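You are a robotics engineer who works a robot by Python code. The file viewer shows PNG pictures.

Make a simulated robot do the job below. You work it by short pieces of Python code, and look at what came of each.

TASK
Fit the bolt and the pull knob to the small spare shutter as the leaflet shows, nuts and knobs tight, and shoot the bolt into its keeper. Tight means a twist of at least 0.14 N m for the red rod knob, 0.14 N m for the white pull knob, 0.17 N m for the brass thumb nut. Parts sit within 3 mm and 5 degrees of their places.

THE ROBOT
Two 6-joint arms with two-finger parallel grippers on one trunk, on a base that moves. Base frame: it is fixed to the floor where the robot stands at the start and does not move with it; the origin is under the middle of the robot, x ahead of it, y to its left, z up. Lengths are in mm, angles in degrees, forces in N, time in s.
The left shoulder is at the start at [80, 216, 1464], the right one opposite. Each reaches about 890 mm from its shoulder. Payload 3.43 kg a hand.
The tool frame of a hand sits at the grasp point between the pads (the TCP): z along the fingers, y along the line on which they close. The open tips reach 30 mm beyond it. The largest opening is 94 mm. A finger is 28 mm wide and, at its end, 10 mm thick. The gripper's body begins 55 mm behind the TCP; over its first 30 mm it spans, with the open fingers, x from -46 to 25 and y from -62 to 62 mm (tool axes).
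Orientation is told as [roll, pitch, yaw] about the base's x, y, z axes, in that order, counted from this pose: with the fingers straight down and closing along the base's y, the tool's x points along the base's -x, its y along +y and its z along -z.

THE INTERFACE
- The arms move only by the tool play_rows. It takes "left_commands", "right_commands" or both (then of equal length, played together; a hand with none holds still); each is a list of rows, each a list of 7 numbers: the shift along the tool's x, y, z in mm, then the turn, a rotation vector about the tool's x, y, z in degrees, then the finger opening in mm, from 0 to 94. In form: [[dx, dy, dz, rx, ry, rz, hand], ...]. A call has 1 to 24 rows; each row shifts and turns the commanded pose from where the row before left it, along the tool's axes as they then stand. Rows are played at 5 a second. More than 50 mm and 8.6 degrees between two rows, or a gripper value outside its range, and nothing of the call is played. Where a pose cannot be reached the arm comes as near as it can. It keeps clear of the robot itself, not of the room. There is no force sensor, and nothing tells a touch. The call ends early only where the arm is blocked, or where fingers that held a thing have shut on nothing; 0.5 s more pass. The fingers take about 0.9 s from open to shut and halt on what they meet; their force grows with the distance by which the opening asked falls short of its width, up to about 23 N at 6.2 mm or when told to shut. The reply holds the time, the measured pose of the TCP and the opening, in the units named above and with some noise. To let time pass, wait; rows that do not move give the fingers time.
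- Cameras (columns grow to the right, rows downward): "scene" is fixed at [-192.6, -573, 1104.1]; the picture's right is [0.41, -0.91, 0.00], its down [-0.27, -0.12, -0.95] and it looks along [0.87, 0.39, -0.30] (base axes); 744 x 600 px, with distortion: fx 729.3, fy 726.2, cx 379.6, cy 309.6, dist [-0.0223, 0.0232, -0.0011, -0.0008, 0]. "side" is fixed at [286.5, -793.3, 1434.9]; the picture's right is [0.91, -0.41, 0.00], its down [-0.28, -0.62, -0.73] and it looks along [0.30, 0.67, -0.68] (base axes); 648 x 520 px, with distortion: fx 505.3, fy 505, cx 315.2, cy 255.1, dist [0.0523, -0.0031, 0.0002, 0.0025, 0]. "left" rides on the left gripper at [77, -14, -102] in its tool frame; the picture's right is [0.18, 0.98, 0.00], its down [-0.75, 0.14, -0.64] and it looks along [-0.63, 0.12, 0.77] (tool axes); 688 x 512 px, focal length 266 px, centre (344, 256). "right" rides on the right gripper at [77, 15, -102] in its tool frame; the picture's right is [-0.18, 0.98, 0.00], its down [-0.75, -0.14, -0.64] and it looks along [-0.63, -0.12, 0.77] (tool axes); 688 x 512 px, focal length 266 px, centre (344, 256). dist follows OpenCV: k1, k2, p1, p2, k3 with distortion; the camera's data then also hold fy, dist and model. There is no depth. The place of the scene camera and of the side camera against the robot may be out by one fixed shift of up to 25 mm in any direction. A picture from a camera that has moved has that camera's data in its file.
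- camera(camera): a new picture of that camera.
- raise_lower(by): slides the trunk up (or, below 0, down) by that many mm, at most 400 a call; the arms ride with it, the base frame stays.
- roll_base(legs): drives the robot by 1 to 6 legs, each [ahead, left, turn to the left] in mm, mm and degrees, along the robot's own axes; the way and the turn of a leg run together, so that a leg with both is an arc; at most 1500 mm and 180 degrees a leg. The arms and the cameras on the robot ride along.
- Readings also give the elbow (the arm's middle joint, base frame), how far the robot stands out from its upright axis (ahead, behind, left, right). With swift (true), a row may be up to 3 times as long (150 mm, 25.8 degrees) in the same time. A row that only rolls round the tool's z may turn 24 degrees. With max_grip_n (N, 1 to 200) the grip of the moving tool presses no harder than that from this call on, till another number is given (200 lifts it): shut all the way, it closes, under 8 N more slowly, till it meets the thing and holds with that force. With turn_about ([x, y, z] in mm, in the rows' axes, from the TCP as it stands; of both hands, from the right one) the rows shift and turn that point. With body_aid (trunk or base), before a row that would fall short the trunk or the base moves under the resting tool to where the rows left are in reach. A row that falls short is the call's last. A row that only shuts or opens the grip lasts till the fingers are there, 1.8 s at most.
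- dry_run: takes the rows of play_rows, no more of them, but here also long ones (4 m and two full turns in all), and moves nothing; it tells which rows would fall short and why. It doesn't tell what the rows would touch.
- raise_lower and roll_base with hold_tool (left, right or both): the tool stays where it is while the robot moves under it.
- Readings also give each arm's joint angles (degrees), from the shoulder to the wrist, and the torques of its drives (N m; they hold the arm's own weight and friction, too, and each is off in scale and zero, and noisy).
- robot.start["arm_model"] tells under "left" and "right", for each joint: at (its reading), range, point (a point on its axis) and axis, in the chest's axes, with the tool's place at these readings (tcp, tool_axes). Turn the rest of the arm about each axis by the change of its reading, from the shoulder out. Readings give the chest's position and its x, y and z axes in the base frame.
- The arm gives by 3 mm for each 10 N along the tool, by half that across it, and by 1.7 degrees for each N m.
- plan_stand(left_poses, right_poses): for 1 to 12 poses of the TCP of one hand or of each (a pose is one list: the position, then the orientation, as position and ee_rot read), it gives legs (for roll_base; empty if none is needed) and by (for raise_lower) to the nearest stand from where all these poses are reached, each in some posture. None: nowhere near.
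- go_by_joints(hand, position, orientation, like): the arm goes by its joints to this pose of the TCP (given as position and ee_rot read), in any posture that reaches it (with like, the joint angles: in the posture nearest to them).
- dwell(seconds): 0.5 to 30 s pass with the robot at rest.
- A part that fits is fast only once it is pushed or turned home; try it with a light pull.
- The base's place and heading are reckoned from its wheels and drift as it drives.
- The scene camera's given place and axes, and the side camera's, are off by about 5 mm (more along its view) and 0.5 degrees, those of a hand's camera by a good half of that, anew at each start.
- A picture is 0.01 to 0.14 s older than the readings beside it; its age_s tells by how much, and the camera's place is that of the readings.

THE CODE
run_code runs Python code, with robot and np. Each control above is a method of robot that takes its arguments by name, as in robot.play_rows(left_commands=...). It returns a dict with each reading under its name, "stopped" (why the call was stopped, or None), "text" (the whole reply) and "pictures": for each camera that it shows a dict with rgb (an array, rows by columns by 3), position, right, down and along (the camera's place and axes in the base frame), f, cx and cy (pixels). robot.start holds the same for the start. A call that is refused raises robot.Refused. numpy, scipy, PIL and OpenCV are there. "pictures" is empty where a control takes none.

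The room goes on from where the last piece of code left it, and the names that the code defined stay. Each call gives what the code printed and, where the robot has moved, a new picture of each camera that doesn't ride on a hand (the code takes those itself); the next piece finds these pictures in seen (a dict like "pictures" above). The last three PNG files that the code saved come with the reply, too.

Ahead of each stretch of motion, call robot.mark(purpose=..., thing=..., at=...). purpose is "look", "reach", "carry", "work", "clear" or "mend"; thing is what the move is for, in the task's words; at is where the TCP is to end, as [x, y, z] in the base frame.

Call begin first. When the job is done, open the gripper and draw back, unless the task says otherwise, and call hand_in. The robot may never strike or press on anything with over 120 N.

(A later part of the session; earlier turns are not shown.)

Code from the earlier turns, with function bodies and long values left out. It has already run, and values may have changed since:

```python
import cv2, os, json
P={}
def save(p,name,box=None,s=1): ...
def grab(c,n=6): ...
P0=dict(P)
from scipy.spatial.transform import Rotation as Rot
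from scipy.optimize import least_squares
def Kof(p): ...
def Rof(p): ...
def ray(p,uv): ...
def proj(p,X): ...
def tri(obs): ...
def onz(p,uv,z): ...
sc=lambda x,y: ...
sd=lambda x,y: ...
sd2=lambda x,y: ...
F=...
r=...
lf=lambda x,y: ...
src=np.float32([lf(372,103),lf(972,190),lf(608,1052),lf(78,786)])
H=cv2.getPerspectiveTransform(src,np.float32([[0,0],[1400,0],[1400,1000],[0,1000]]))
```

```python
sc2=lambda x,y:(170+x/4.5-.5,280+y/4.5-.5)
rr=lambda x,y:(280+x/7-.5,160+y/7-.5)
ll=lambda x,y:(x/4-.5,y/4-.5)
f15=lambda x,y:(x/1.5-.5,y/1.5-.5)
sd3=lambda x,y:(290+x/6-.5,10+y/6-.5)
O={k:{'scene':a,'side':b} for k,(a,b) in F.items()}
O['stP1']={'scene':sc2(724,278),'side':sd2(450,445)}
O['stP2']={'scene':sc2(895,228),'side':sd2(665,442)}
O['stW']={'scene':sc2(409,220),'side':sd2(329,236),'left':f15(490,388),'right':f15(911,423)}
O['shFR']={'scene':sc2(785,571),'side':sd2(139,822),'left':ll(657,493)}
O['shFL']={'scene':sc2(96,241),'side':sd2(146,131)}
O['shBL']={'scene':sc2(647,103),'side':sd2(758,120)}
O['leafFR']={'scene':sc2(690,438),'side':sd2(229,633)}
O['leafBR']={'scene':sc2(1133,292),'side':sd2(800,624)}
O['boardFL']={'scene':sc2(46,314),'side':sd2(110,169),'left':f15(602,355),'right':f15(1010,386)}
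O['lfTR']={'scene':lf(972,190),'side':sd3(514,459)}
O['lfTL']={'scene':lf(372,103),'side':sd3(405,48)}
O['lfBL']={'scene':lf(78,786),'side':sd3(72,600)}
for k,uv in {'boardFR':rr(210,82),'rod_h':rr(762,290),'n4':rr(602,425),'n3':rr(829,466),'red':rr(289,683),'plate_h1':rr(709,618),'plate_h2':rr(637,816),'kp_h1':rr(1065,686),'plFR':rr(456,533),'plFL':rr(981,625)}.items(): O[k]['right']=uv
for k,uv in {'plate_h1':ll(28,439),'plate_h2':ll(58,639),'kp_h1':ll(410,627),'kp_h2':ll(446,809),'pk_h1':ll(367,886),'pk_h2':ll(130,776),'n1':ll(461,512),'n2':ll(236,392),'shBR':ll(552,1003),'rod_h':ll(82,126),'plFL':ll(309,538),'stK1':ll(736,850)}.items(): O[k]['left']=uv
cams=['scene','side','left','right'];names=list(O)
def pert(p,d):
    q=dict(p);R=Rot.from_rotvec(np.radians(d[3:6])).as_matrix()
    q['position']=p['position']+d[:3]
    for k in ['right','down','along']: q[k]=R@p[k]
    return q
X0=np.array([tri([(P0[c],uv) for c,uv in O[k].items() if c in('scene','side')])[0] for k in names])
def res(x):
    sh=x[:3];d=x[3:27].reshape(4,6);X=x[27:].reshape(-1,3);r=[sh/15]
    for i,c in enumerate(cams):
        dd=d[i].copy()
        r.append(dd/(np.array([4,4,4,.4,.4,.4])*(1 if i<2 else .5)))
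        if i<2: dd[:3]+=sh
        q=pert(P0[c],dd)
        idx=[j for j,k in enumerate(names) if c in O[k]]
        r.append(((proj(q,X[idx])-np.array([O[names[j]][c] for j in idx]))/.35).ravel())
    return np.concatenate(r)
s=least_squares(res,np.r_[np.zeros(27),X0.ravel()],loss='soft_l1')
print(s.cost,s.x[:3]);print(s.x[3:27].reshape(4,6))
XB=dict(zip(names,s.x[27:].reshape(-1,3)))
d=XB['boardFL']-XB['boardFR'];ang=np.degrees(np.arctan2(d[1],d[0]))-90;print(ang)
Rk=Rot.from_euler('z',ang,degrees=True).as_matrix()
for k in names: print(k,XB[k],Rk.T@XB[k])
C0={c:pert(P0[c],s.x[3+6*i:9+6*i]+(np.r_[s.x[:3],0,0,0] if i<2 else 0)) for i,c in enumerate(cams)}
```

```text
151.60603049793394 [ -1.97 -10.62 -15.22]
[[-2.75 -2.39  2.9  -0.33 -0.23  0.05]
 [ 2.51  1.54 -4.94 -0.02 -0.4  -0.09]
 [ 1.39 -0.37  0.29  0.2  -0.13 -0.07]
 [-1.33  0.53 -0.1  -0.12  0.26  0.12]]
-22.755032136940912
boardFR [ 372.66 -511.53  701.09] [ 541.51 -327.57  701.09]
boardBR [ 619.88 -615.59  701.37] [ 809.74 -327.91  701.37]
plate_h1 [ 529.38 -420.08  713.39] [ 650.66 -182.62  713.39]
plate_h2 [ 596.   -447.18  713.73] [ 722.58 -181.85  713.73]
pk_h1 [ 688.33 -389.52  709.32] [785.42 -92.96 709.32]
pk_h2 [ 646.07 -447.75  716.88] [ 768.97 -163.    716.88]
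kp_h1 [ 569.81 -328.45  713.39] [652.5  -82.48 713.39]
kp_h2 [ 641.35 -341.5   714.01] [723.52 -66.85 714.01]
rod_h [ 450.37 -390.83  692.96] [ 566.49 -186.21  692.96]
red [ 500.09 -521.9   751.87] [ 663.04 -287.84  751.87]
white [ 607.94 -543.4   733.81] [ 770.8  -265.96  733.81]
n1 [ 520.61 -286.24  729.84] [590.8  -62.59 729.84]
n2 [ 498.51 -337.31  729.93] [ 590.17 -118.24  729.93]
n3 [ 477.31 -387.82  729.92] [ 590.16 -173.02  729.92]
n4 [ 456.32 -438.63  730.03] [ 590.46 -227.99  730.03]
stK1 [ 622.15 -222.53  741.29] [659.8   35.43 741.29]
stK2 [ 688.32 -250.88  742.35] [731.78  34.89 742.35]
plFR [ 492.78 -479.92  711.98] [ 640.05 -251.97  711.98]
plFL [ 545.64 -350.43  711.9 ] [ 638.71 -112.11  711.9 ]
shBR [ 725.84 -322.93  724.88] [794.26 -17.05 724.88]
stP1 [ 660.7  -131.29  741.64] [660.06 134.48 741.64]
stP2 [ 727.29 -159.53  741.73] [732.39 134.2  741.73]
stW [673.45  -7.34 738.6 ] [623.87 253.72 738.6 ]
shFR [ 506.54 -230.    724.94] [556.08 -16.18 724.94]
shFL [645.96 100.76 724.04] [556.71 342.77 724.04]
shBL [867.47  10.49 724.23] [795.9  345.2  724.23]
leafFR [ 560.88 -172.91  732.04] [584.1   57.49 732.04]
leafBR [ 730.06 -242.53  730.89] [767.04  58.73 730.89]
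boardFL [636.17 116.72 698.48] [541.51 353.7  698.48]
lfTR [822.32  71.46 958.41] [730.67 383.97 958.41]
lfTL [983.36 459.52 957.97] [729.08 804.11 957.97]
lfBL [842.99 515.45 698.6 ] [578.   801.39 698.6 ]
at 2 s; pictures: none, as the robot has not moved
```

```python
del O['rod_h']['left']
s=least_squares(res,s.x,loss='soft_l1')
print(s.cost,s.x[:3]);print(s.x[3:27].reshape(4,6))
XB=dict(zip(names,s.x[27:].reshape(-1,3)))
C0={c:pert(P0[c],s.x[3+6*i:9+6*i]+(np.r_[s.x[:3],0,0,0] if i<2 else 0)) for i,c in enumerate(cams)}
d=XB['boardFL']-XB['boardFR'];ang=np.degrees(np.arctan2(d[1],d[0]))-90;print(ang)
Rk=Rot.from_euler('z',ang,degrees=True).as_matrix()
for k in names: print(k,Rk.T@XB[k])
K=lambda X:Rk.T@np.array(X,float)
print('sill back',K(onz(C0['scene'],sc(1440,422),692)),K(onz(C0['scene'],sc(462,86),692)),K(onz(C0['side'],sd(1210,745),692)))
print('hinge',[ (K(t[0]),t[1]) for t in [tri([(C0['scene'],(672,206)),(C0['side'],(529,320))]),tri([(C0['scene'],(731,214)),(C0['side'],(551,372))]),tri([(C0['scene'],(653,385)),(C0['side'],(488,418))])]])
print('bucket',K(onz(C0['side'],(220,297),0)),K(onz(C0['left'],f15(760,170),0)),K(onz(C0['right'],f15(940,105),0)))
print('skirting',K(onz(C0['right'],f15(446,105),0)),K(onz(C0['left'],f15(500,120),0)))
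for z in (150,250,300): print('base',K(onz(C0['side'],(181,450),z)),K(onz(C0['right'],f15(700,15),z)))
print('caster',K(onz(C0['right'],f15(655,24),30)))
save(P0['scene'],'s.png',(500,0,744,460),2.5);save(P0['side'],'d.png',(400,200,648,520),3.5)
```

```text
61.039243136470574 [ -1.37 -11.49 -14.23]
[[-2.55 -2.6   3.17 -0.31 -0.1   0.09]
 [ 2.4   1.66 -5.43  0.   -0.34 -0.15]
 [ 1.39 -0.3   0.21  0.3  -0.21 -0.09]
 [-1.35  0.47 -0.03 -0.18  0.27  0.14]]
-22.808017112214785
boardFR [ 542.04 -327.48  700.95]
boardBR [ 810.67 -327.38  700.47]
plate_h1 [ 651.53 -181.79  712.4 ]
plate_h2 [ 723.55 -181.01  712.69]
pk_h1 [786.43 -91.97 708.24]
pk_h2 [ 769.98 -162.12  715.81]
kp_h1 [653.28 -81.54 712.44]
kp_h2 [724.43 -65.86 713.  ]
rod_h [ 558.15 -197.61  712.8 ]
red [ 663.77 -287.49  751.43]
white [ 771.71 -265.38  733.  ]
n1 [591.57 -61.63 729.02]
n2 [ 590.89 -117.36  729.09]
n3 [ 590.75 -172.61  729.47]
n4 [ 591.05 -227.68  729.66]
stK1 [660.59  36.54 740.42]
stK2 [732.75  36.2  741.22]
plFR [ 640.71 -251.59  711.49]
plFL [ 639.51 -111.23  710.9 ]
shBR [795.24 -15.92 723.96]
stP1 [660.89 136.01 740.55]
stP2 [733.39 135.88 740.45]
stW [624.68 255.58 737.56]
shFR [556.7  -15.18 724.15]
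shFL [557.31 345.09 722.82]
shBL [797.17 348.03 722.4 ]
leafFR [584.76  58.61 731.23]
leafBR [768.09  60.21 729.61]
boardFL [542.04 355.98 697.23]
lfTR [732.02 386.62 957.4 ]
lfTL [730.56 809.31 956.57]
lfBL [578.59 806.69 696.48]
sill back [ 852.7  -338.31  692.  ] [850.05  26.14 692.  ] [ 854.01 -250.65  692.  ]
hinge [(array([ 835.51, -253.21,  962.6 ]), [array([-0.1, -0.1]), array([0. , 0.1])]), (array([ 834.61, -320.35,  961.5 ]), [array([1.7, 1. ]), array([-0.9, -1.9])]), (array([ 838.53, -255.16,  746.49]), [array([-1.1, -0.7]), array([0.4, 1. ])])]
bucket [260.14 682.24   0.  ] [230.4  743.06   0.  ] [261.68 636.24   0.  ]
skirting [ 496.68 -448.82    0.  ] [490.14 161.04   0.  ]
base [253.56   9.54 150.  ] [257.92 -11.32 150.  ]
base [279.08 -40.92 250.  ] [270.27 -42.79 250.  ]
base [291.83 -66.15 300.  ] [276.45 -58.53 300.  ]
caster [273.88 -53.97  30.  ]
at 2 s; pictures: s.png, d.png
```

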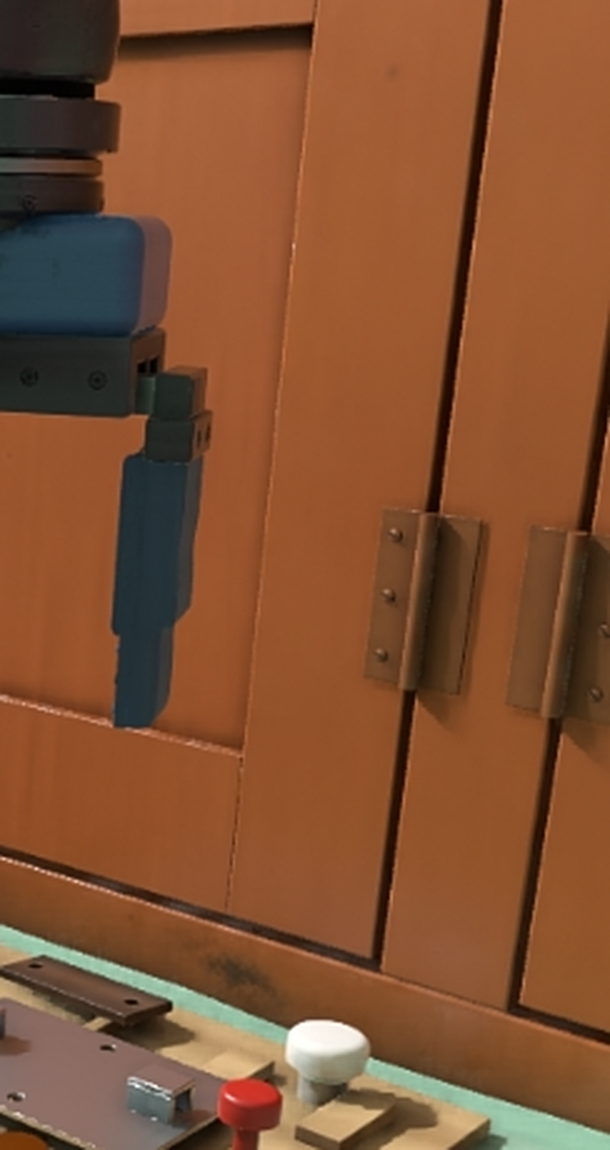

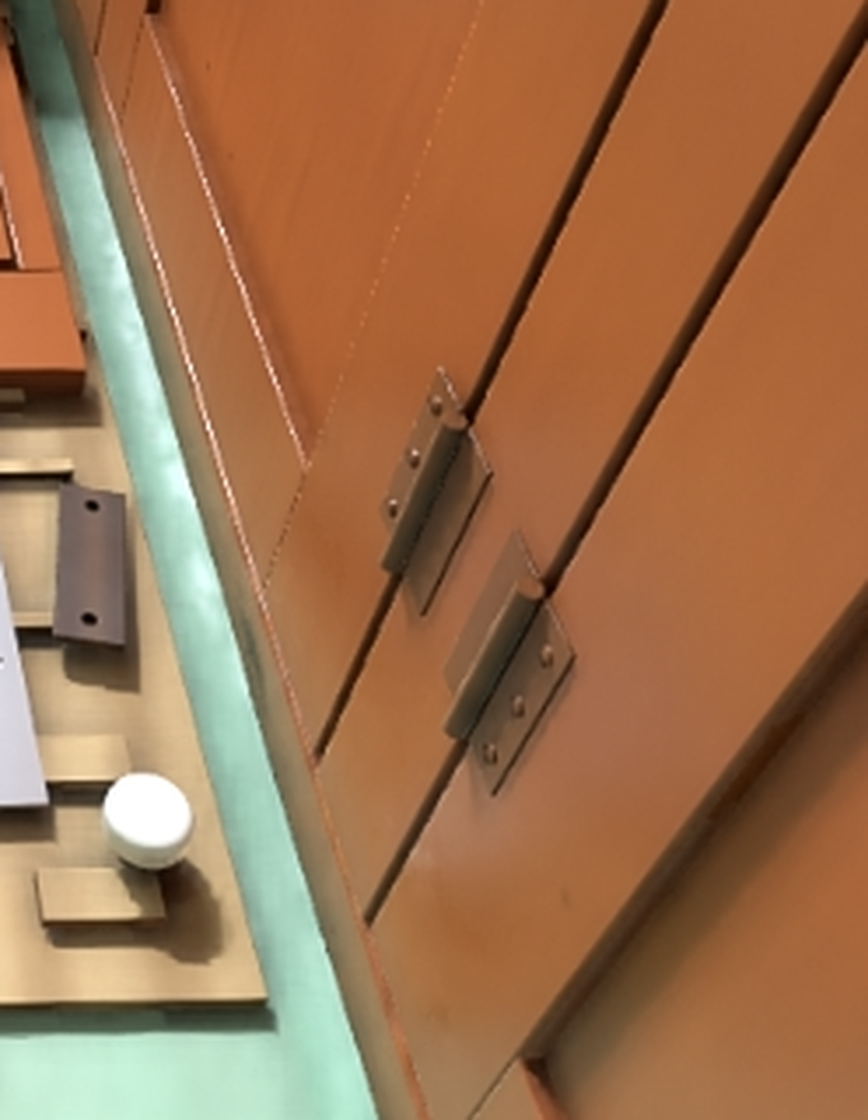

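```python
AM=robot.start['arm_model']
def fk(h,q):
    m=AM[h];R=np.eye(3);t=np.zeros(3);pts=[]
    for i in range(7):
        a=np.array(m['axis'][i]);p=np.array(m['point'][i])
        pts.append(R@p+t)
        if np.linalg.norm(a)<.5: continue
        Ri=Rot.from_rotvec(a/np.linalg.norm(a)*np.radians(q[i]-m['at'][i])).as_matrix()
        t=R@(p-Ri@p)+t;R=R@Ri
    return R@np.array(m['tcp'])+t,R@np.array(m['tool_axes']).T,pts
R0=np.diag([-1.,1,-1])
def Rt(rpy): return Rot.from_euler('xyz',rpy,degrees=True).as_matrix()@R0
def rpy(R): return Rot.from_matrix(R@R0.T).as_euler('xyz',degrees=True)
def ik(h,p,R,q0=None):
    q0=np.array(AM[h]['at'] if q0 is None else q0,float)
    def f(q):
        a,b,_=fk(h,q);return np.r_[a-p,300*Rot.from_matrix(b@R.T).as_rotvec(),q[2]]
    s=least_squares(f,q0);return s.x,np.linalg.norm(s.fun),fk(h,s.x)[2]
T={'plate':(688,-130,740,0),'packer':(778,-127,735,77),'packer2':(778,-127,735,-103),'white':(772,-265,745,0),'red':(664,-287,765,0),'rod':(558,-197,730,90),'n4':(591,-228,745,0),'stK2':(733,36,775,0),'stP2':(733,136,775,0),'stW':(625,256,775,0),'rodin':(697,330,765,90),'hi':(560,-100,850,0)}
for cu,cv,cz in [(150,170,1284),(150,170,1254),(130,170,1254)]:
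    print(cu,cv,cz)
    for k,t in T.items():
        q,e,pts=ik('right',np.array(t[:3])-[cu,cv,cz],Rt([0,0,t[3]]),[0,30,0,60,0,-90,-t[3]])
        print(' ',k,q,round(e,1),pts[3]+[cu,cv,cz])
```

```text
150 170 1284
  plate [ 10.46  17.84   0.    77.79   0.01 -95.65 -10.45] 0.0 [373.65 -72.07 950.58]
  packer [  8.45  35.99   0.    47.48   0.01 -83.49 -85.45] 0.0 [ 470.1   -81.23 1012.78]
  packer2 [  8.46  35.96   0.    47.55   0.01 -83.52  94.54] 0.0 [ 469.92  -81.23 1012.61]
  white [ 22.05  45.11   0.    32.4    0.01 -77.52 -22.04] 0.0 [ 492.01 -151.7  1054.72]
  red [ 29.09  23.27   0.    74.1    0.   -97.38 -29.08] 0.0 [ 384.63 -131.66  965.92]
  rod [  24.77    0.79   -0.     98.12    0.01  -98.92 -114.76] 0.0 [267.95 -63.13 922.35]
  n4 [  26.81    7.76   -0.     92.44    0.01 -100.21  -26.81] 0.0 [306.21 -84.14 930.12]
  stK2 [ -9.19  25.62  -0.    72.18   0.01 -97.82   9.19] 0.0 [417.47 -15.15 973.47]
  stP2 [-19.82  30.41  -0.    64.36   0.01 -94.78  19.83] 0.0 [432.41  27.53 990.42]
  stW [-37.33  23.35  -0.    75.77   0.02 -99.13  37.33] 0.0 [371.04  62.2  966.16]
  rodin [-38.79  48.72   0.    29.13   0.02 -77.86 -51.21] 0.0 [ 461.11  140.41 1072.94]
  hi [   9.38    1.05   -0.    120.06    0.01 -121.13   -9.38] 0.0 [272.92 -52.65 922.55]
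150 170 1254
  plate [  10.46   17.99    0.     82.96    0.01 -100.96  -10.45] 0.0 [374.49 -72.23 920.96]
  packer [  8.45  34.7    0.    55.23   0.01 -89.94 -85.45] 0.0 [463.96 -80.32 977.35]
  packer2 [  8.46  34.66   0.    55.29   0.01 -89.96  94.54] 0.0 [463.8  -80.33 977.21]
  white [ 22.05  42.26  -0.    43.39   0.01 -85.66 -22.04] 0.0 [ 481.09 -147.28 1010.91]
  red [  29.09   23.57    0.     79.01    0.   -102.6   -29.08] 0.0 [ 386.11 -132.48  936.87]
  rod [  24.77    1.19   -0.    103.05    0.01 -104.26 -114.76] 0.0 [270.28 -64.21 892.65]
  n4 [  26.81    8.27   -0.     97.2     0.01 -105.48  -26.81] 0.0 [309.04 -85.58 900.9 ]
  stK2 [  -9.19   25.97    0.     77.01    0.01 -103.      9.2 ] 0.0 [419.34 -14.85 944.64]
  stP2 [ -19.82   30.49    0.     69.6     0.01 -100.11   19.83] 0.0 [432.8   27.67 960.72]
  stW [ -37.33   23.81    0.     80.46    0.02 -104.27   37.33] 0.0 [373.05  63.73 937.58]
  rodin [-38.79  45.62   0.    40.72   0.02 -86.34 -51.21] 0.0 [ 451.85  132.97 1027.19]
  hi [   9.38    3.35    0.    123.41    0.01 -126.77   -9.38] 0.0 [287.16 -55.01 894.59]
130 170 1254
  plate [ 10.03  21.32   0.    77.99   0.01 -99.32 -10.02] 0.0 [373.52 -74.47 930.08]
  packer [  8.16  39.66   0.    46.36   0.01 -86.03 -85.16] 0.0 [466.97 -82.39 998.87]
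  packer2 [  8.17  39.62   0.    46.43   0.01 -86.07  94.84] 0.0 [466.79 -82.4  998.69]
  white [ 21.33  49.15  -0.    30.16   0.01 -79.32 -21.33] 0.0 [ 487.71 -154.05 1045.21]
  red [  28.     26.63   -0.     74.15    0.   -100.8   -28.  ] 0.0 [ 382.46 -137.35  946.87]
  rod [  23.5     4.04    0.     99.72    0.01 -103.78 -113.5 ] 0.0 [267.1  -70.45 895.32]
  n4 [  25.59   11.08   -0.     93.52    0.01 -104.61  -25.58] 0.0 [305.43 -91.32 905.69]
  stK2 [  -8.84   29.49   -0.     71.27    0.01 -100.77    8.85] 0.0 [417.92 -13.13 956.99]
  stP2 [-19.12  34.16  -0.    63.36   0.01 -97.52  19.13] 0.0 [430.98  31.18 975.11]
  stW [ -35.97   26.56    0.     76.09    0.02 -102.65   35.98] 0.0 [367.71  69.11 946.59]
  rodin [-37.62  52.06  -0.    28.13   0.02 -80.19 -52.38] 0.0 [ 454.18  142.85 1060.56]
  hi [   8.86    6.2     0.    119.87    0.01 -126.08   -8.85] 0.0 [284.86 -57.22 897.93]
at 2 s; pictures: none, as the robot has not moved
```

```python
tgt=Rk@np.array([150,170,0.]);th=np.radians(ang)
al=Rot.from_euler('z',-th/2).as_matrix()@tgt/(np.sin(th/2)/(th/2))
print(al)
robot.mark(purpose='reach',thing='bolt plate',at=list(Rk@np.array([453,-274,991.])))
r=robot.roll_base(legs=[[float(al[0]),float(al[1]),float(ang)]])
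print(r['text']);S=r
P1={c:grab(c,3) for c in cams}
save(P1['right'],'r.png',s=1.5);save(P1['left'],'l.png',s=1.5)
```

```text
[181.85 137.89   0.  ]
time_s: 4.7
left_position: [621.4, -93.5, 975.6]
left_ee_rot: [-0.1, 0.1, -22.6]
left_finger_gap: 94.0
left_joint angles: [-31.4, 15.3, 0.0, 91.6, 0.0, -106.8, 31.4]
left_joint torques: [0.85, 10.18, -0.58, 5.98, 0.46, -0.08, -0.13]
left_elbow: [439.0, 159.5, 1126.0]
right_position: [312.2, -426.8, 991.4]
right_ee_rot: [0.1, 0.0, -22.7]
right_finger_gap: 93.8
right_joint angles: [45.8, -3.6, 0.0, 117.9, 0.1, -114.2, -45.6]
right_joint torques: [0.19, 7.72, 0.32, 9.36, -0.1, -0.01, 0.03]
right_elbow: [197.9, -143.8, 1100.5]
trunk travel left (down, up): [-796.0, 44.0]
robot x, y, heading: [204.9, 100.5, -22.6]
stands out: [514.0, 366.0, 379.0, 506.0]
chest position: [204.7, 99.8, 1464.0]
chest axes: [[0.923, -0.3847, -0.001], [0.3847, 0.923, -0.0005], [0.0011, 0.0001, 1.0]]
at 5 s; pictures: scene, side, r.png, l.png
```

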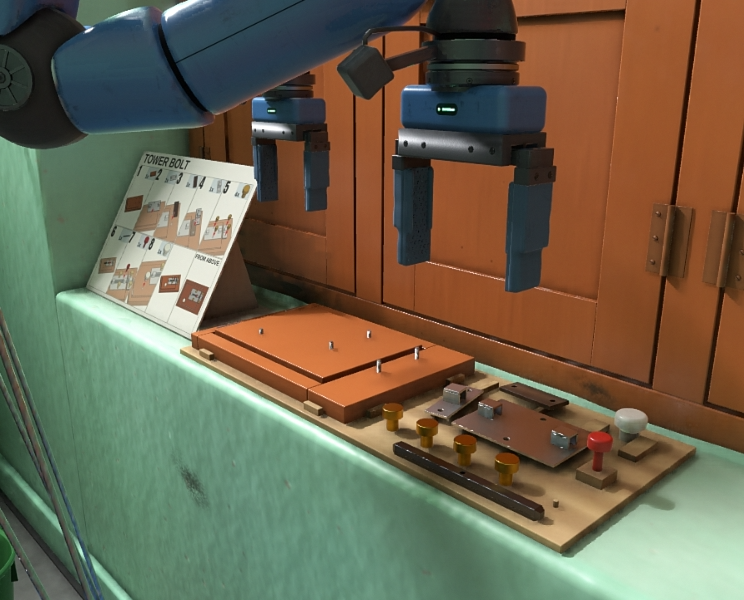

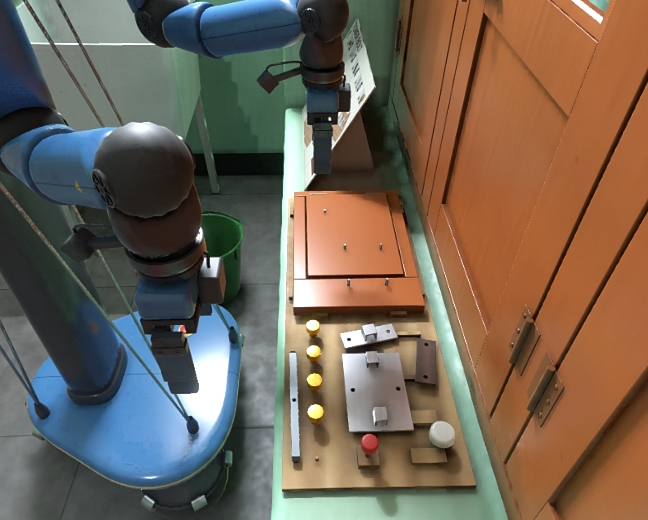

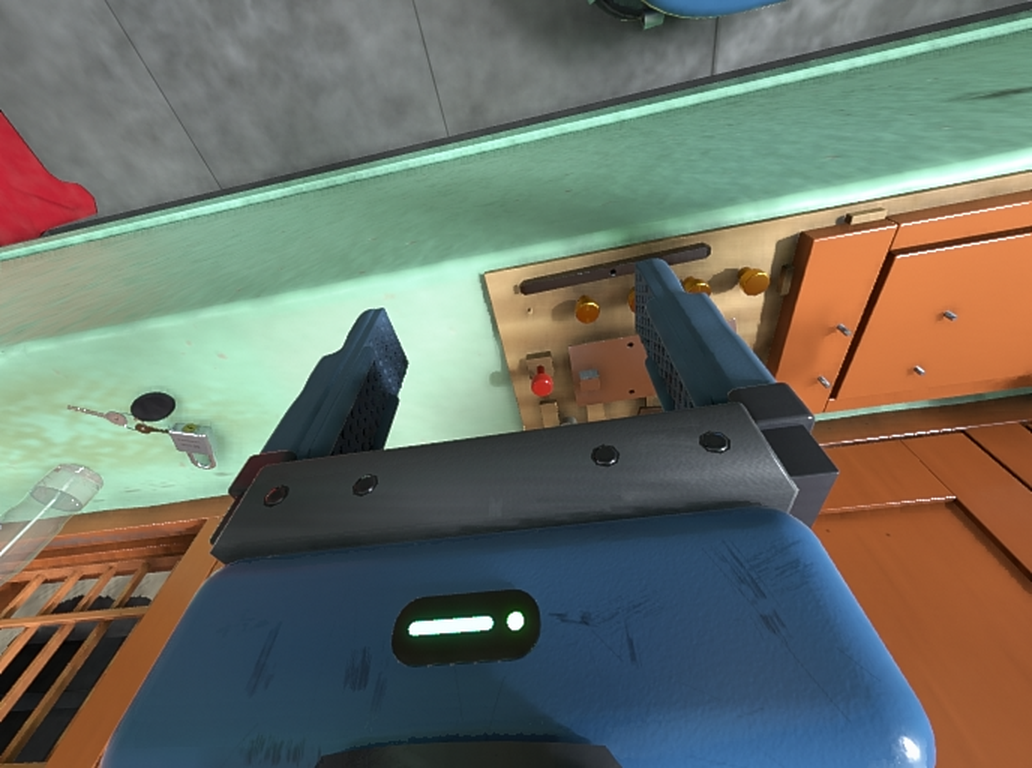

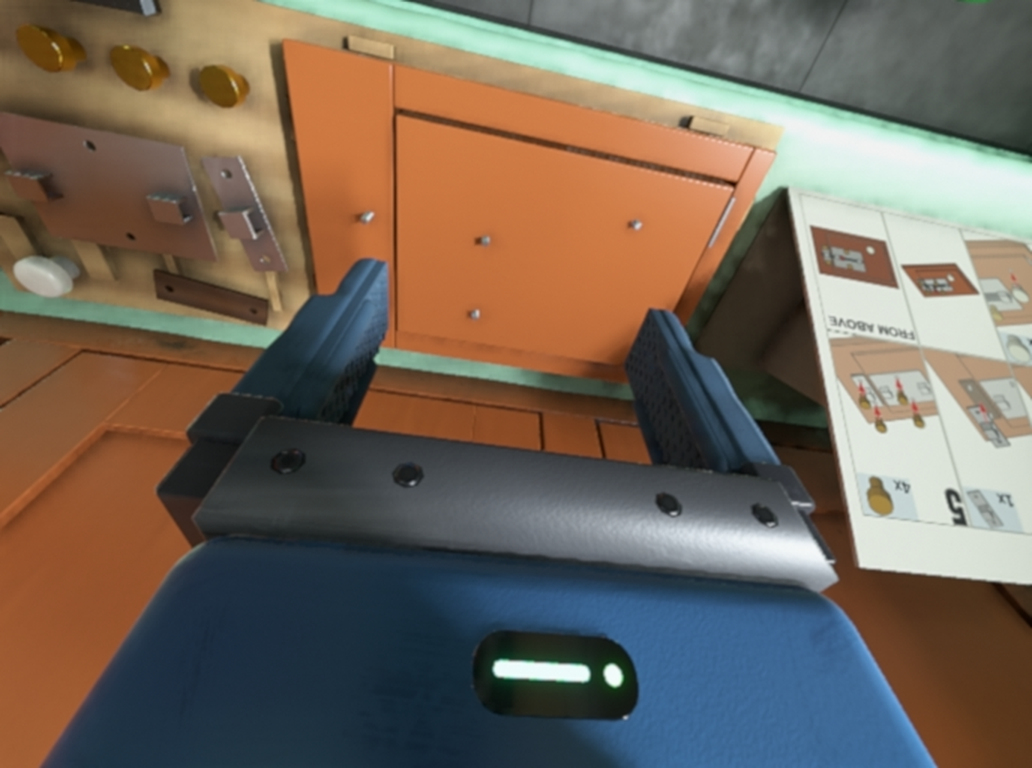

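```python
from scipy.spatial.transform import Slerp
from scipy.interpolate import PchipInterpolator
B=lambda X:Rk@np.array(X,float)
def pose(h='right',s=None):
    s=s or S
    return K(s[h+'_position']),Rk.T@Rt(s[h+'_ee_rot'])
def Ry(yaw,pitch=0,roll=0): return Rt([roll,pitch,yaw])
def mark(purpose,thing,p): robot.mark(purpose=purpose,thing=thing,at=[float(round(v,1)) for v in B(p)])
def seg(p0,Ra,wps,step=35,astep=7.5,nmin=2,ease=True):
    """smooth path through waypoints [(p,R),...]; gives list of poses"""
    ps=[np.array(p0,float)]+[np.array(w[0],float) for w in wps];Rs=[Ra]+[w[1] for w in wps]
    L=[0]
    for i in range(1,len(ps)):
        a=np.degrees(Rot.from_matrix(Rs[i-1].T@Rs[i]).magnitude())
        L.append(L[-1]+max(np.linalg.norm(ps[i]-ps[i-1])/step,a/astep,(wps[i-1][2] if len(wps[i-1])>2 else 1e-3)))
    f=PchipInterpolator(L,np.array(ps));sl=Slerp(L,Rot.from_matrix(Rs))
    n=max(nmin,int(np.ceil(L[-1]+(1 if ease else 0))))
    w=np.ones(n)
    if ease and n>2: w[0]=w[-1]=.5
    t=np.clip(np.cumsum(w)/w.sum()*L[-1],0,L[-1])
    return [(f(x),sl(x).as_matrix()) for x in t]
def torows(p0,Ra,poses,g):
    rows=[];gs=g if hasattr(g,'__len__') else [g]*len(poses)
    for (p,R),gg in zip(poses,gs):
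        rows.append([float(v) for v in np.r_[Ra.T@(p-p0),np.degrees(Rot.from_matrix(Ra.T@R).as_rotvec()),gg]]);p0,Ra=p,R
    return rows
def rep(h='right'):
    p,R=pose(h);print('t',S['time_s'],h,'p',p,'rpy',rpy(R),'gap',S[h+'_finger_gap'],'stopped',S['stopped']);print('   q',S[h+'_joint angles'],'tq',S[h+'_joint torques'],'chest z',S['chest position'][2])
pl,Rl=pose('left');pr,Rr=pose('right');print(pl,pr)
Lp=seg(pl,Rl,[((555,380,1030),Ry(0,-20)),((535,611,1065),Ry(0,-40))],step=42)
Rp=seg(pr,Rr,[((670,-130,991),Ry(0))],nmin=len(Lp))
Lrows=torows(pl,Rl,Lp,94);Rrows=torows(pr,Rr,Rp,50)
print(len(Lrows),Ry(0,-40)[:,2])
print(robot.dry_run(left_commands=Lrows,right_commands=Rrows)['text'])
save(cv2.warpPerspective(P1['scene']['rgb'],H,(1400,1000),flags=cv2.INTER_CUBIC),'lf.png')
save(P1['left']['rgb'][110:400,510:688][::-1,::-1].copy(),'l.png',s=4.5)
```

```text
[609.06 154.69 975.6 ] [ 453.24 -272.41  991.4 ]
13 [ 0.64  0.   -0.77]
every row is in reach
at 5 s; pictures: scene, side, lf.png, l.png
```

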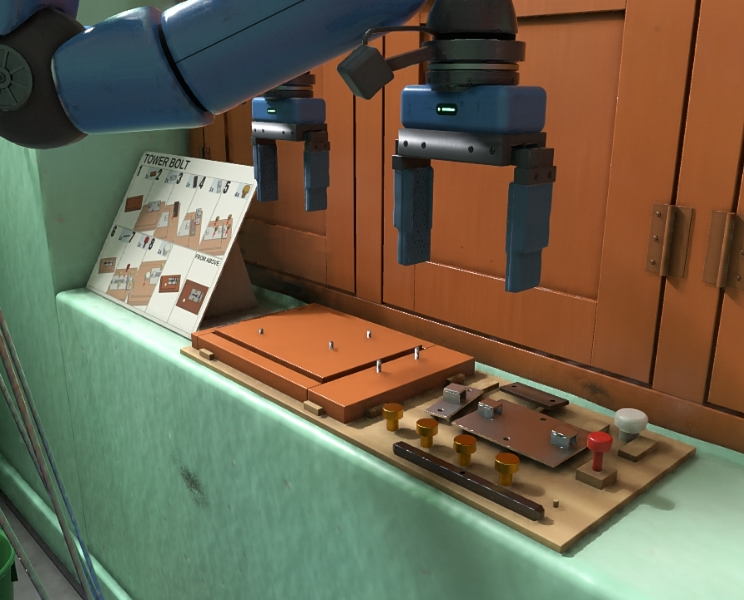

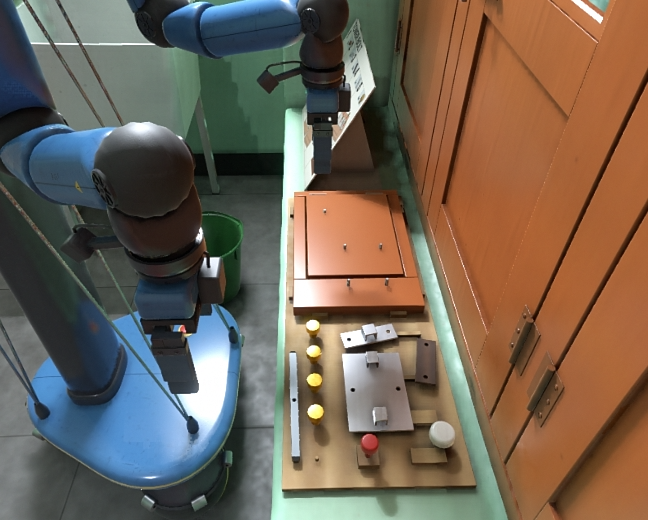

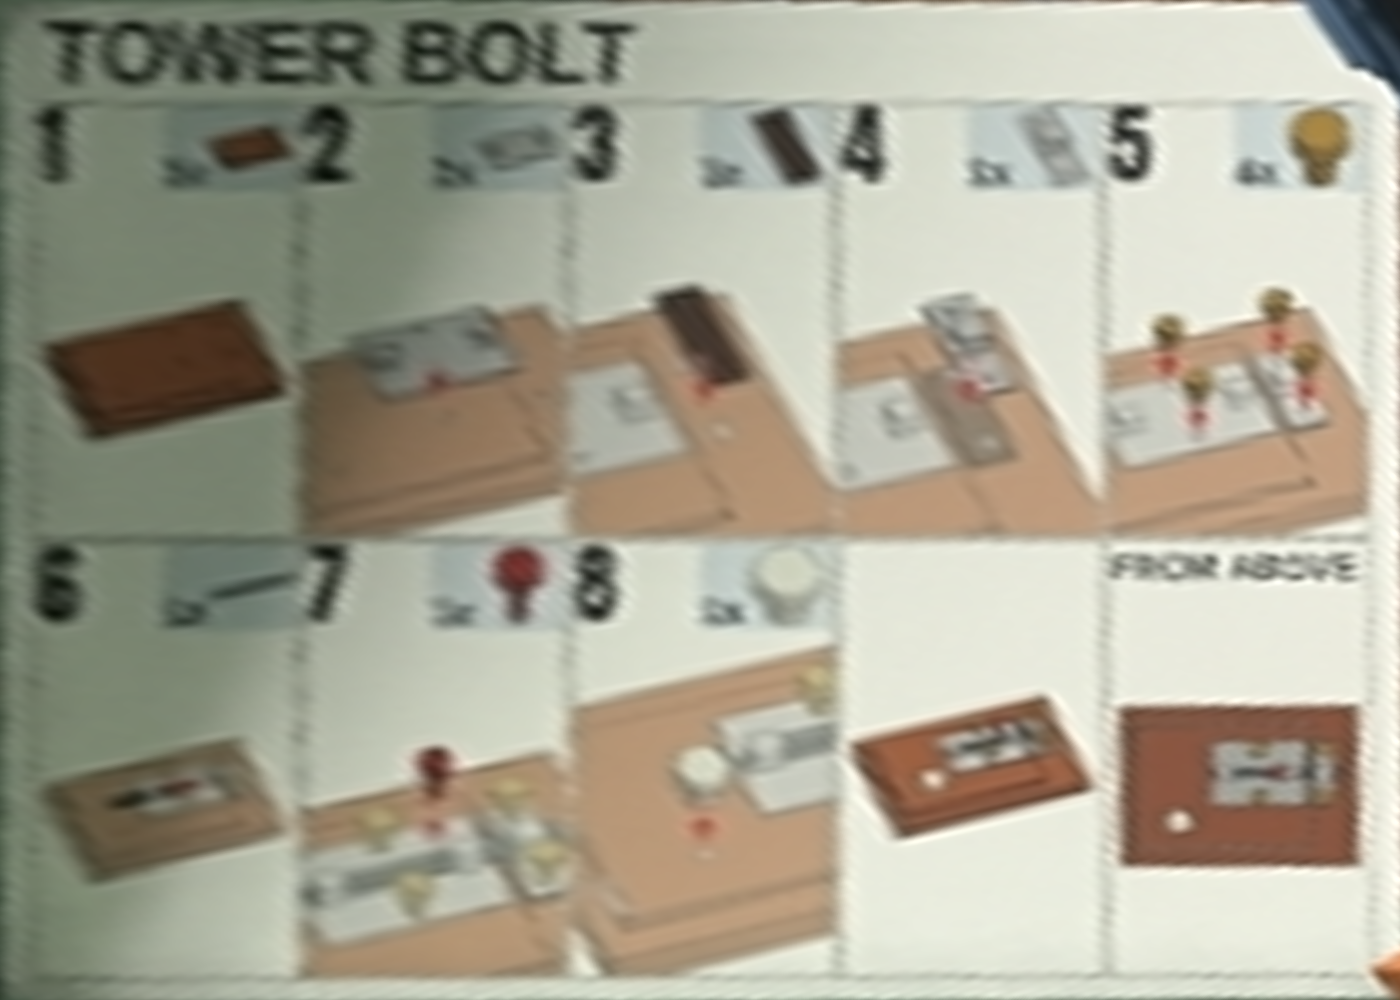

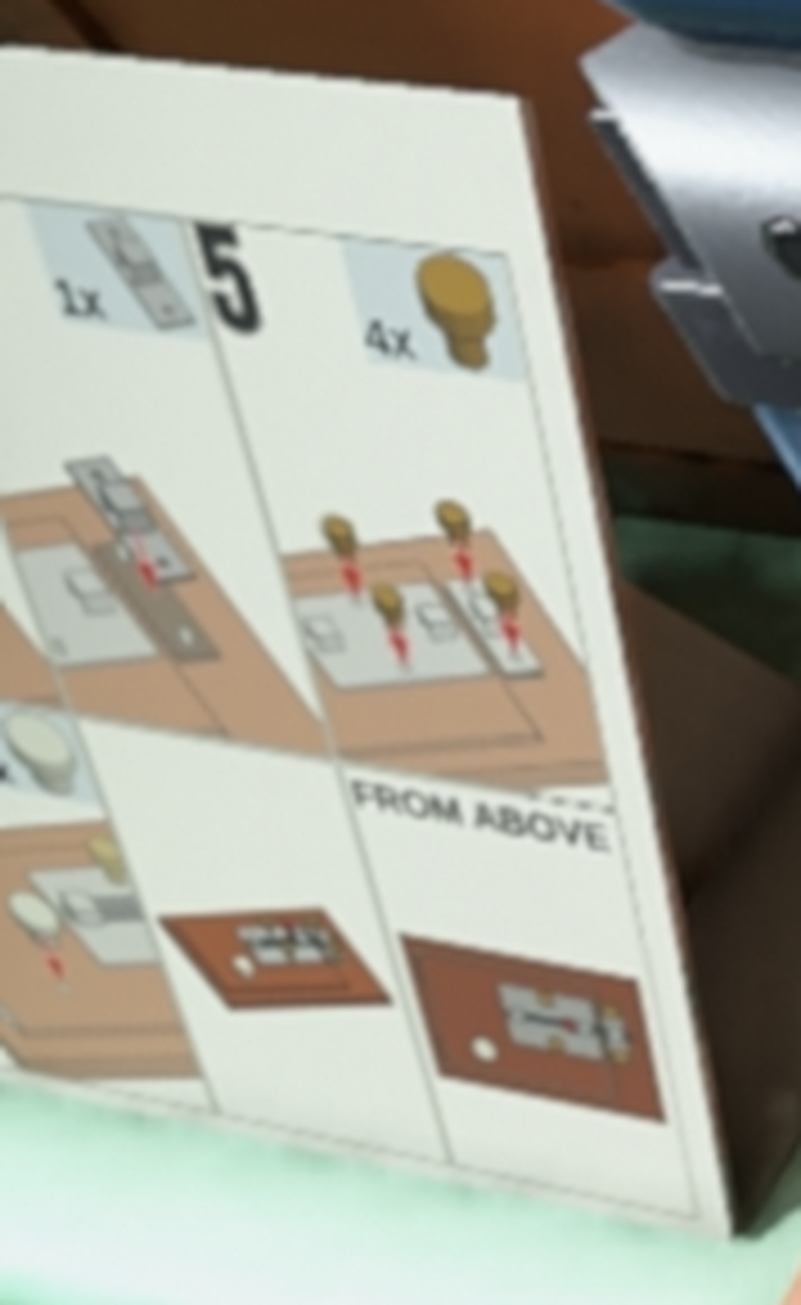

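```python
Lp=seg(pl,Rl,[((565,380,1015),Ry(0,-20)),((550,605,1040),Ry(0,-40))],step=42)
Rp=seg(pr,Rr,[((675,-130,991),Ry(0))],nmin=len(Lp))
mark('reach','bolt plate',(675,-130,811))
S=robot.play_rows(left_commands=torows(pl,Rl,Lp,94),right_commands=torows(pr,Rr,Rp,50));rep();rep('left')
V=[]
def look(n=4,h='right'):
    p=grab(h,n);p['pose']=pose(h);p['gap']=S[h+'_finger_gap'];p['S']={k:v for k,v in S.items() if k not in('pictures','text')};p['id']=len(V);V.append(p);return p
look()
if not S['stopped']:
    S=robot.raise_lower(by=-180);rep();rep('left')
    v=look();L1=grab('left',6)
    save(V[0],'r0.png',s=2);save(v,'r.png',s=2);save(L1['rgb'][::-1,::-1].copy(),'l.png',(0,180,688,512),2.3)
```

```text
t 7.6 right p [ 675.58 -130.41  991.5 ] rpy [-0.2   0.1   0.01] gap 49.8 stopped None
   q [11.0, 17.2, 0.0, 91.7, -0.2, -109.1, -10.8] tq [0.79, 14.28, 0.28, 9.59, 0.09, 0.07, -0.04] chest z 1464.6
t 7.6 left p [ 549.49  603.06 1041.9 ] rpy [  0.4  -40.2   -0.19] gap 94.0 stopped None
   q [48.8, -8.4, 0.0, 122.9, 29.0, -86.0, -43.6] tq [1.24, 3.87, -0.55, 5.87, 1.13, 0.46, -0.13] chest z 1464.6
t 10.2 right p [ 674.56 -131.6   812.1 ] rpy [-0.2   0.    0.01] gap 49.8 stopped None
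   q [11.0, 17.2, 0.0, 91.7, -0.1, -109.1, -10.9] tq [0.36, 14.35, 0.39, 9.19, -0.02, 0.06, 0.01] chest z 1283.9
t 10.2 left p [549.52 604.81 861.2 ] rpy [  0.3  -40.2   -0.19] gap 94.0 stopped None
   q [48.9, -8.3, 0.0, 123.0, 29.1, -86.3, -43.6] tq [0.77, 3.48, -0.51, 5.99, 1.08, 0.55, -0.13] chest z 1283.9
at 10 s; pictures: scene, side, r0.png, r.png, l.png
```

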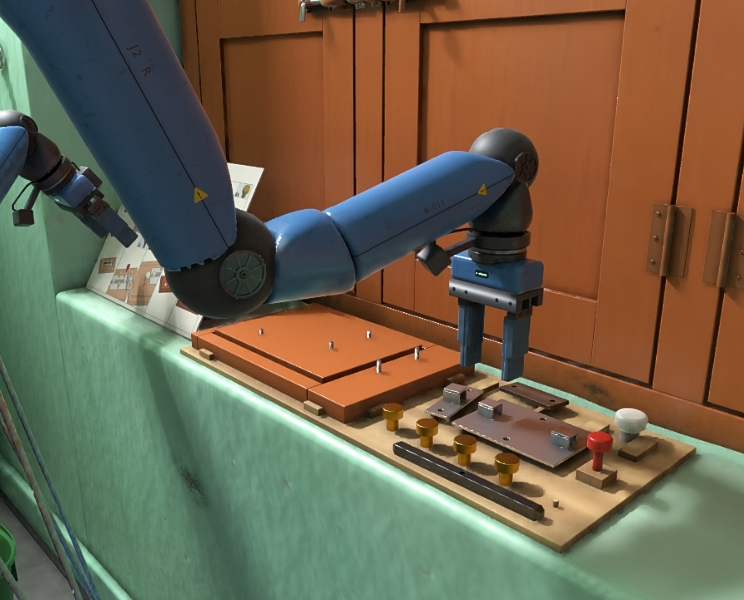

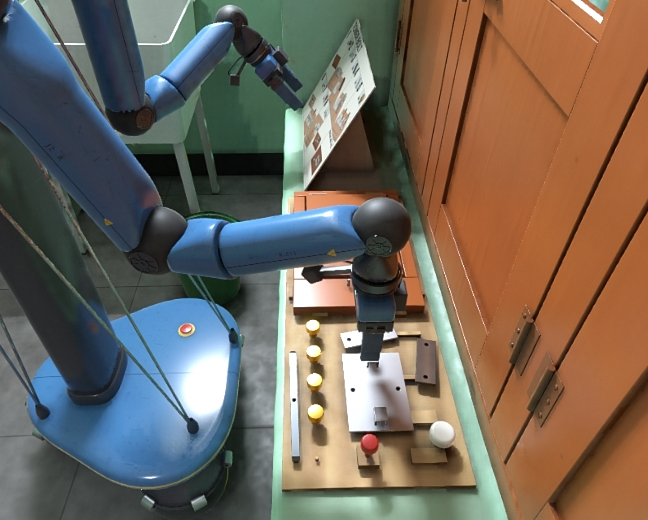

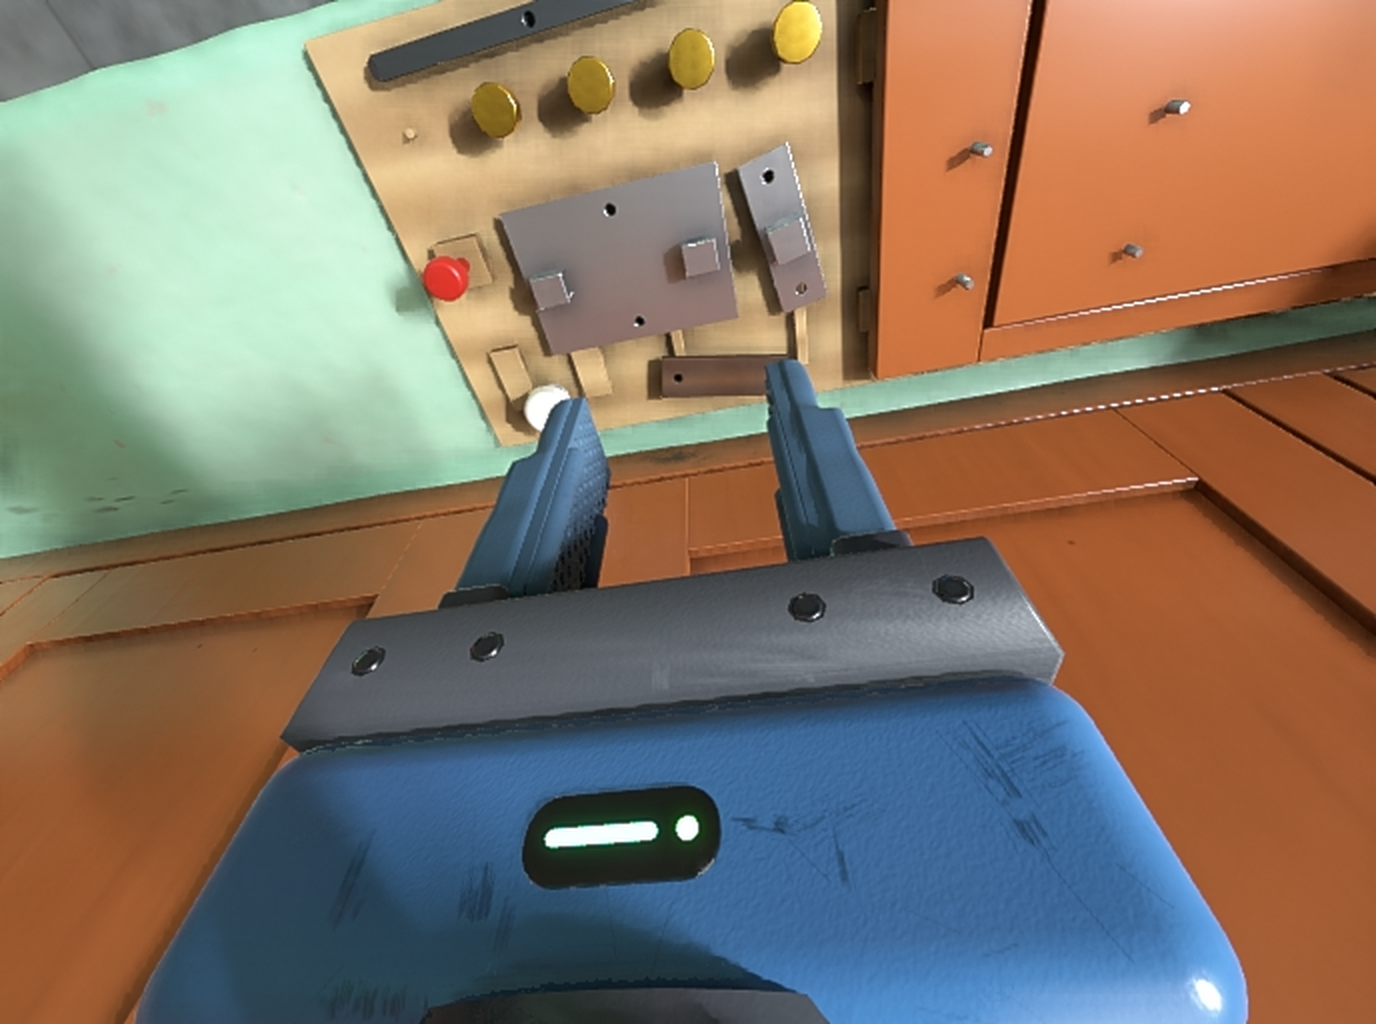

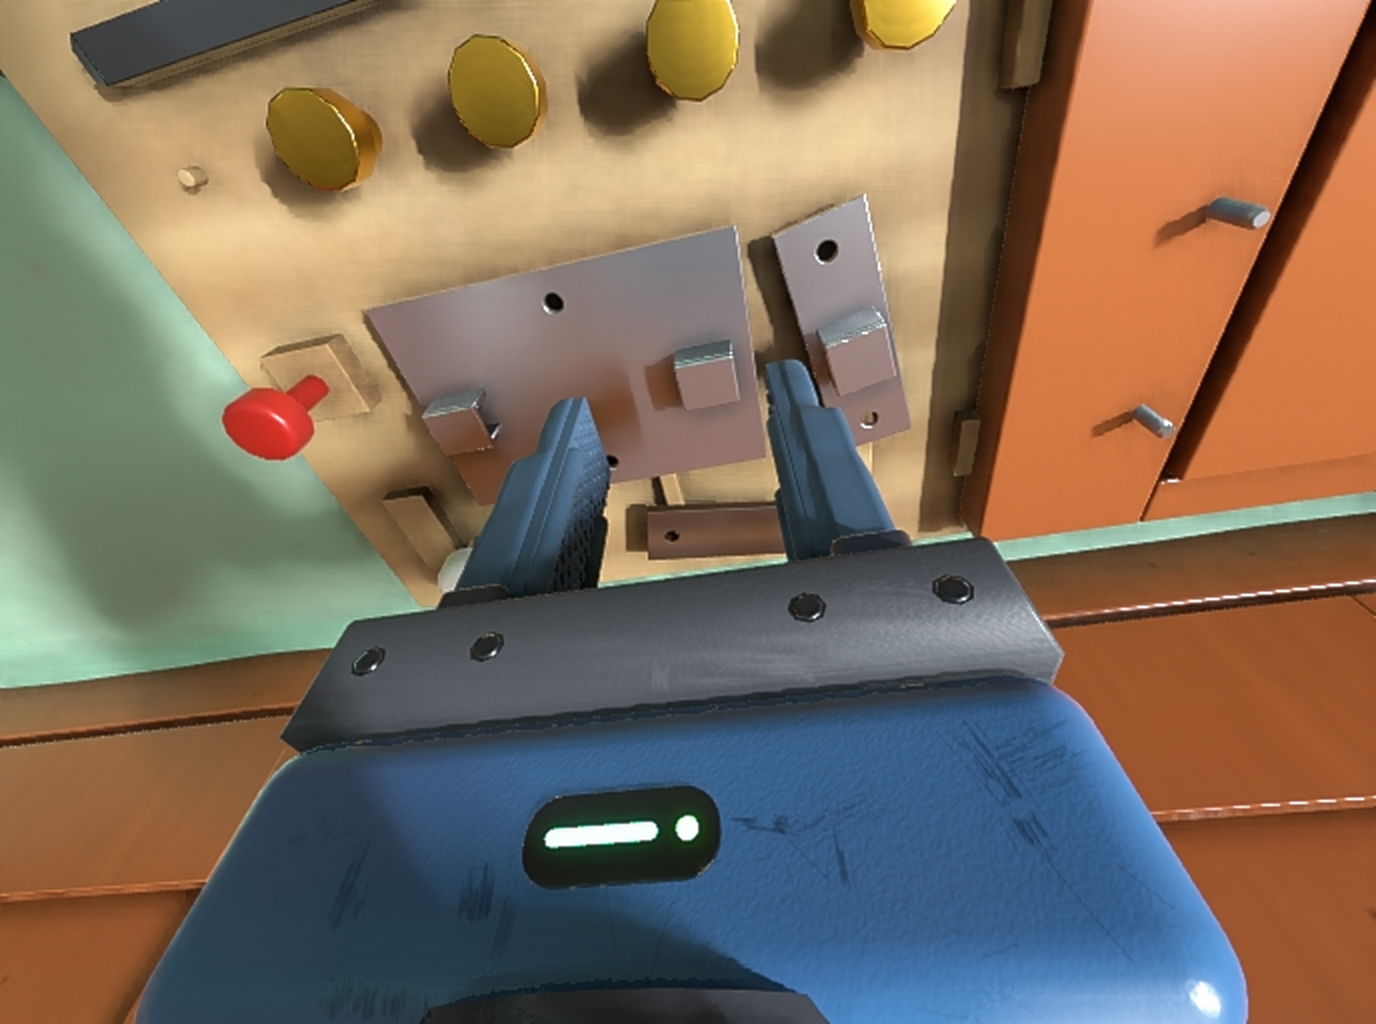

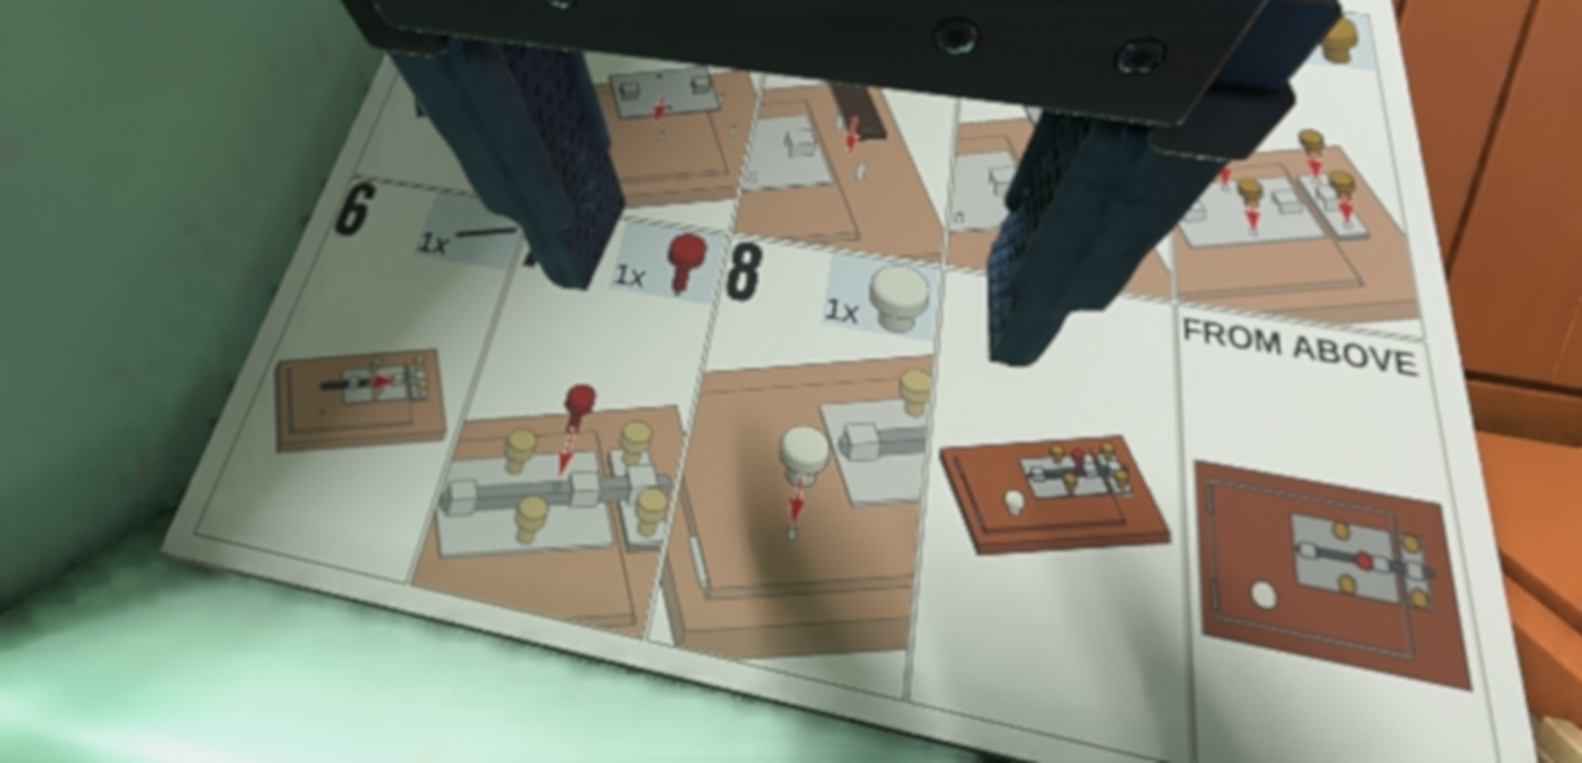

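```python
Lf=grab('left',12)['rgb'][::-1,::-1].copy()
q=lambda x,y:(x/2.3-.5,180+y/2.3-.5)
src=np.float32([q(1195,460),q(1440,505),q(1474,691),q(1202,634)])
H2=cv2.getPerspectiveTransform(src,np.float32([[20,20],[20+361*3.5,20],[20+361*3.5,20+239*3.5],[20,20+239*3.5]]))
w=cv2.warpPerspective(Lf,H2,(1304,877),flags=cv2.INTER_CUBIC)
w=cv2.addWeighted(w,2.2,cv2.GaussianBlur(w,(0,0),11),-1.0,0)
save(w,'lf.png')
w=cv2.addWeighted(Lf,2.2,cv2.GaussianBlur(Lf,(0,0),1.1),-1.0,0)
save(w,'l.png',(110,320,310,470),7)
save(V[0],'r0.png',(140,0,620,230),3.2)
```

```text
at 10 s; pictures: lf.png, l.png, r0.png
```

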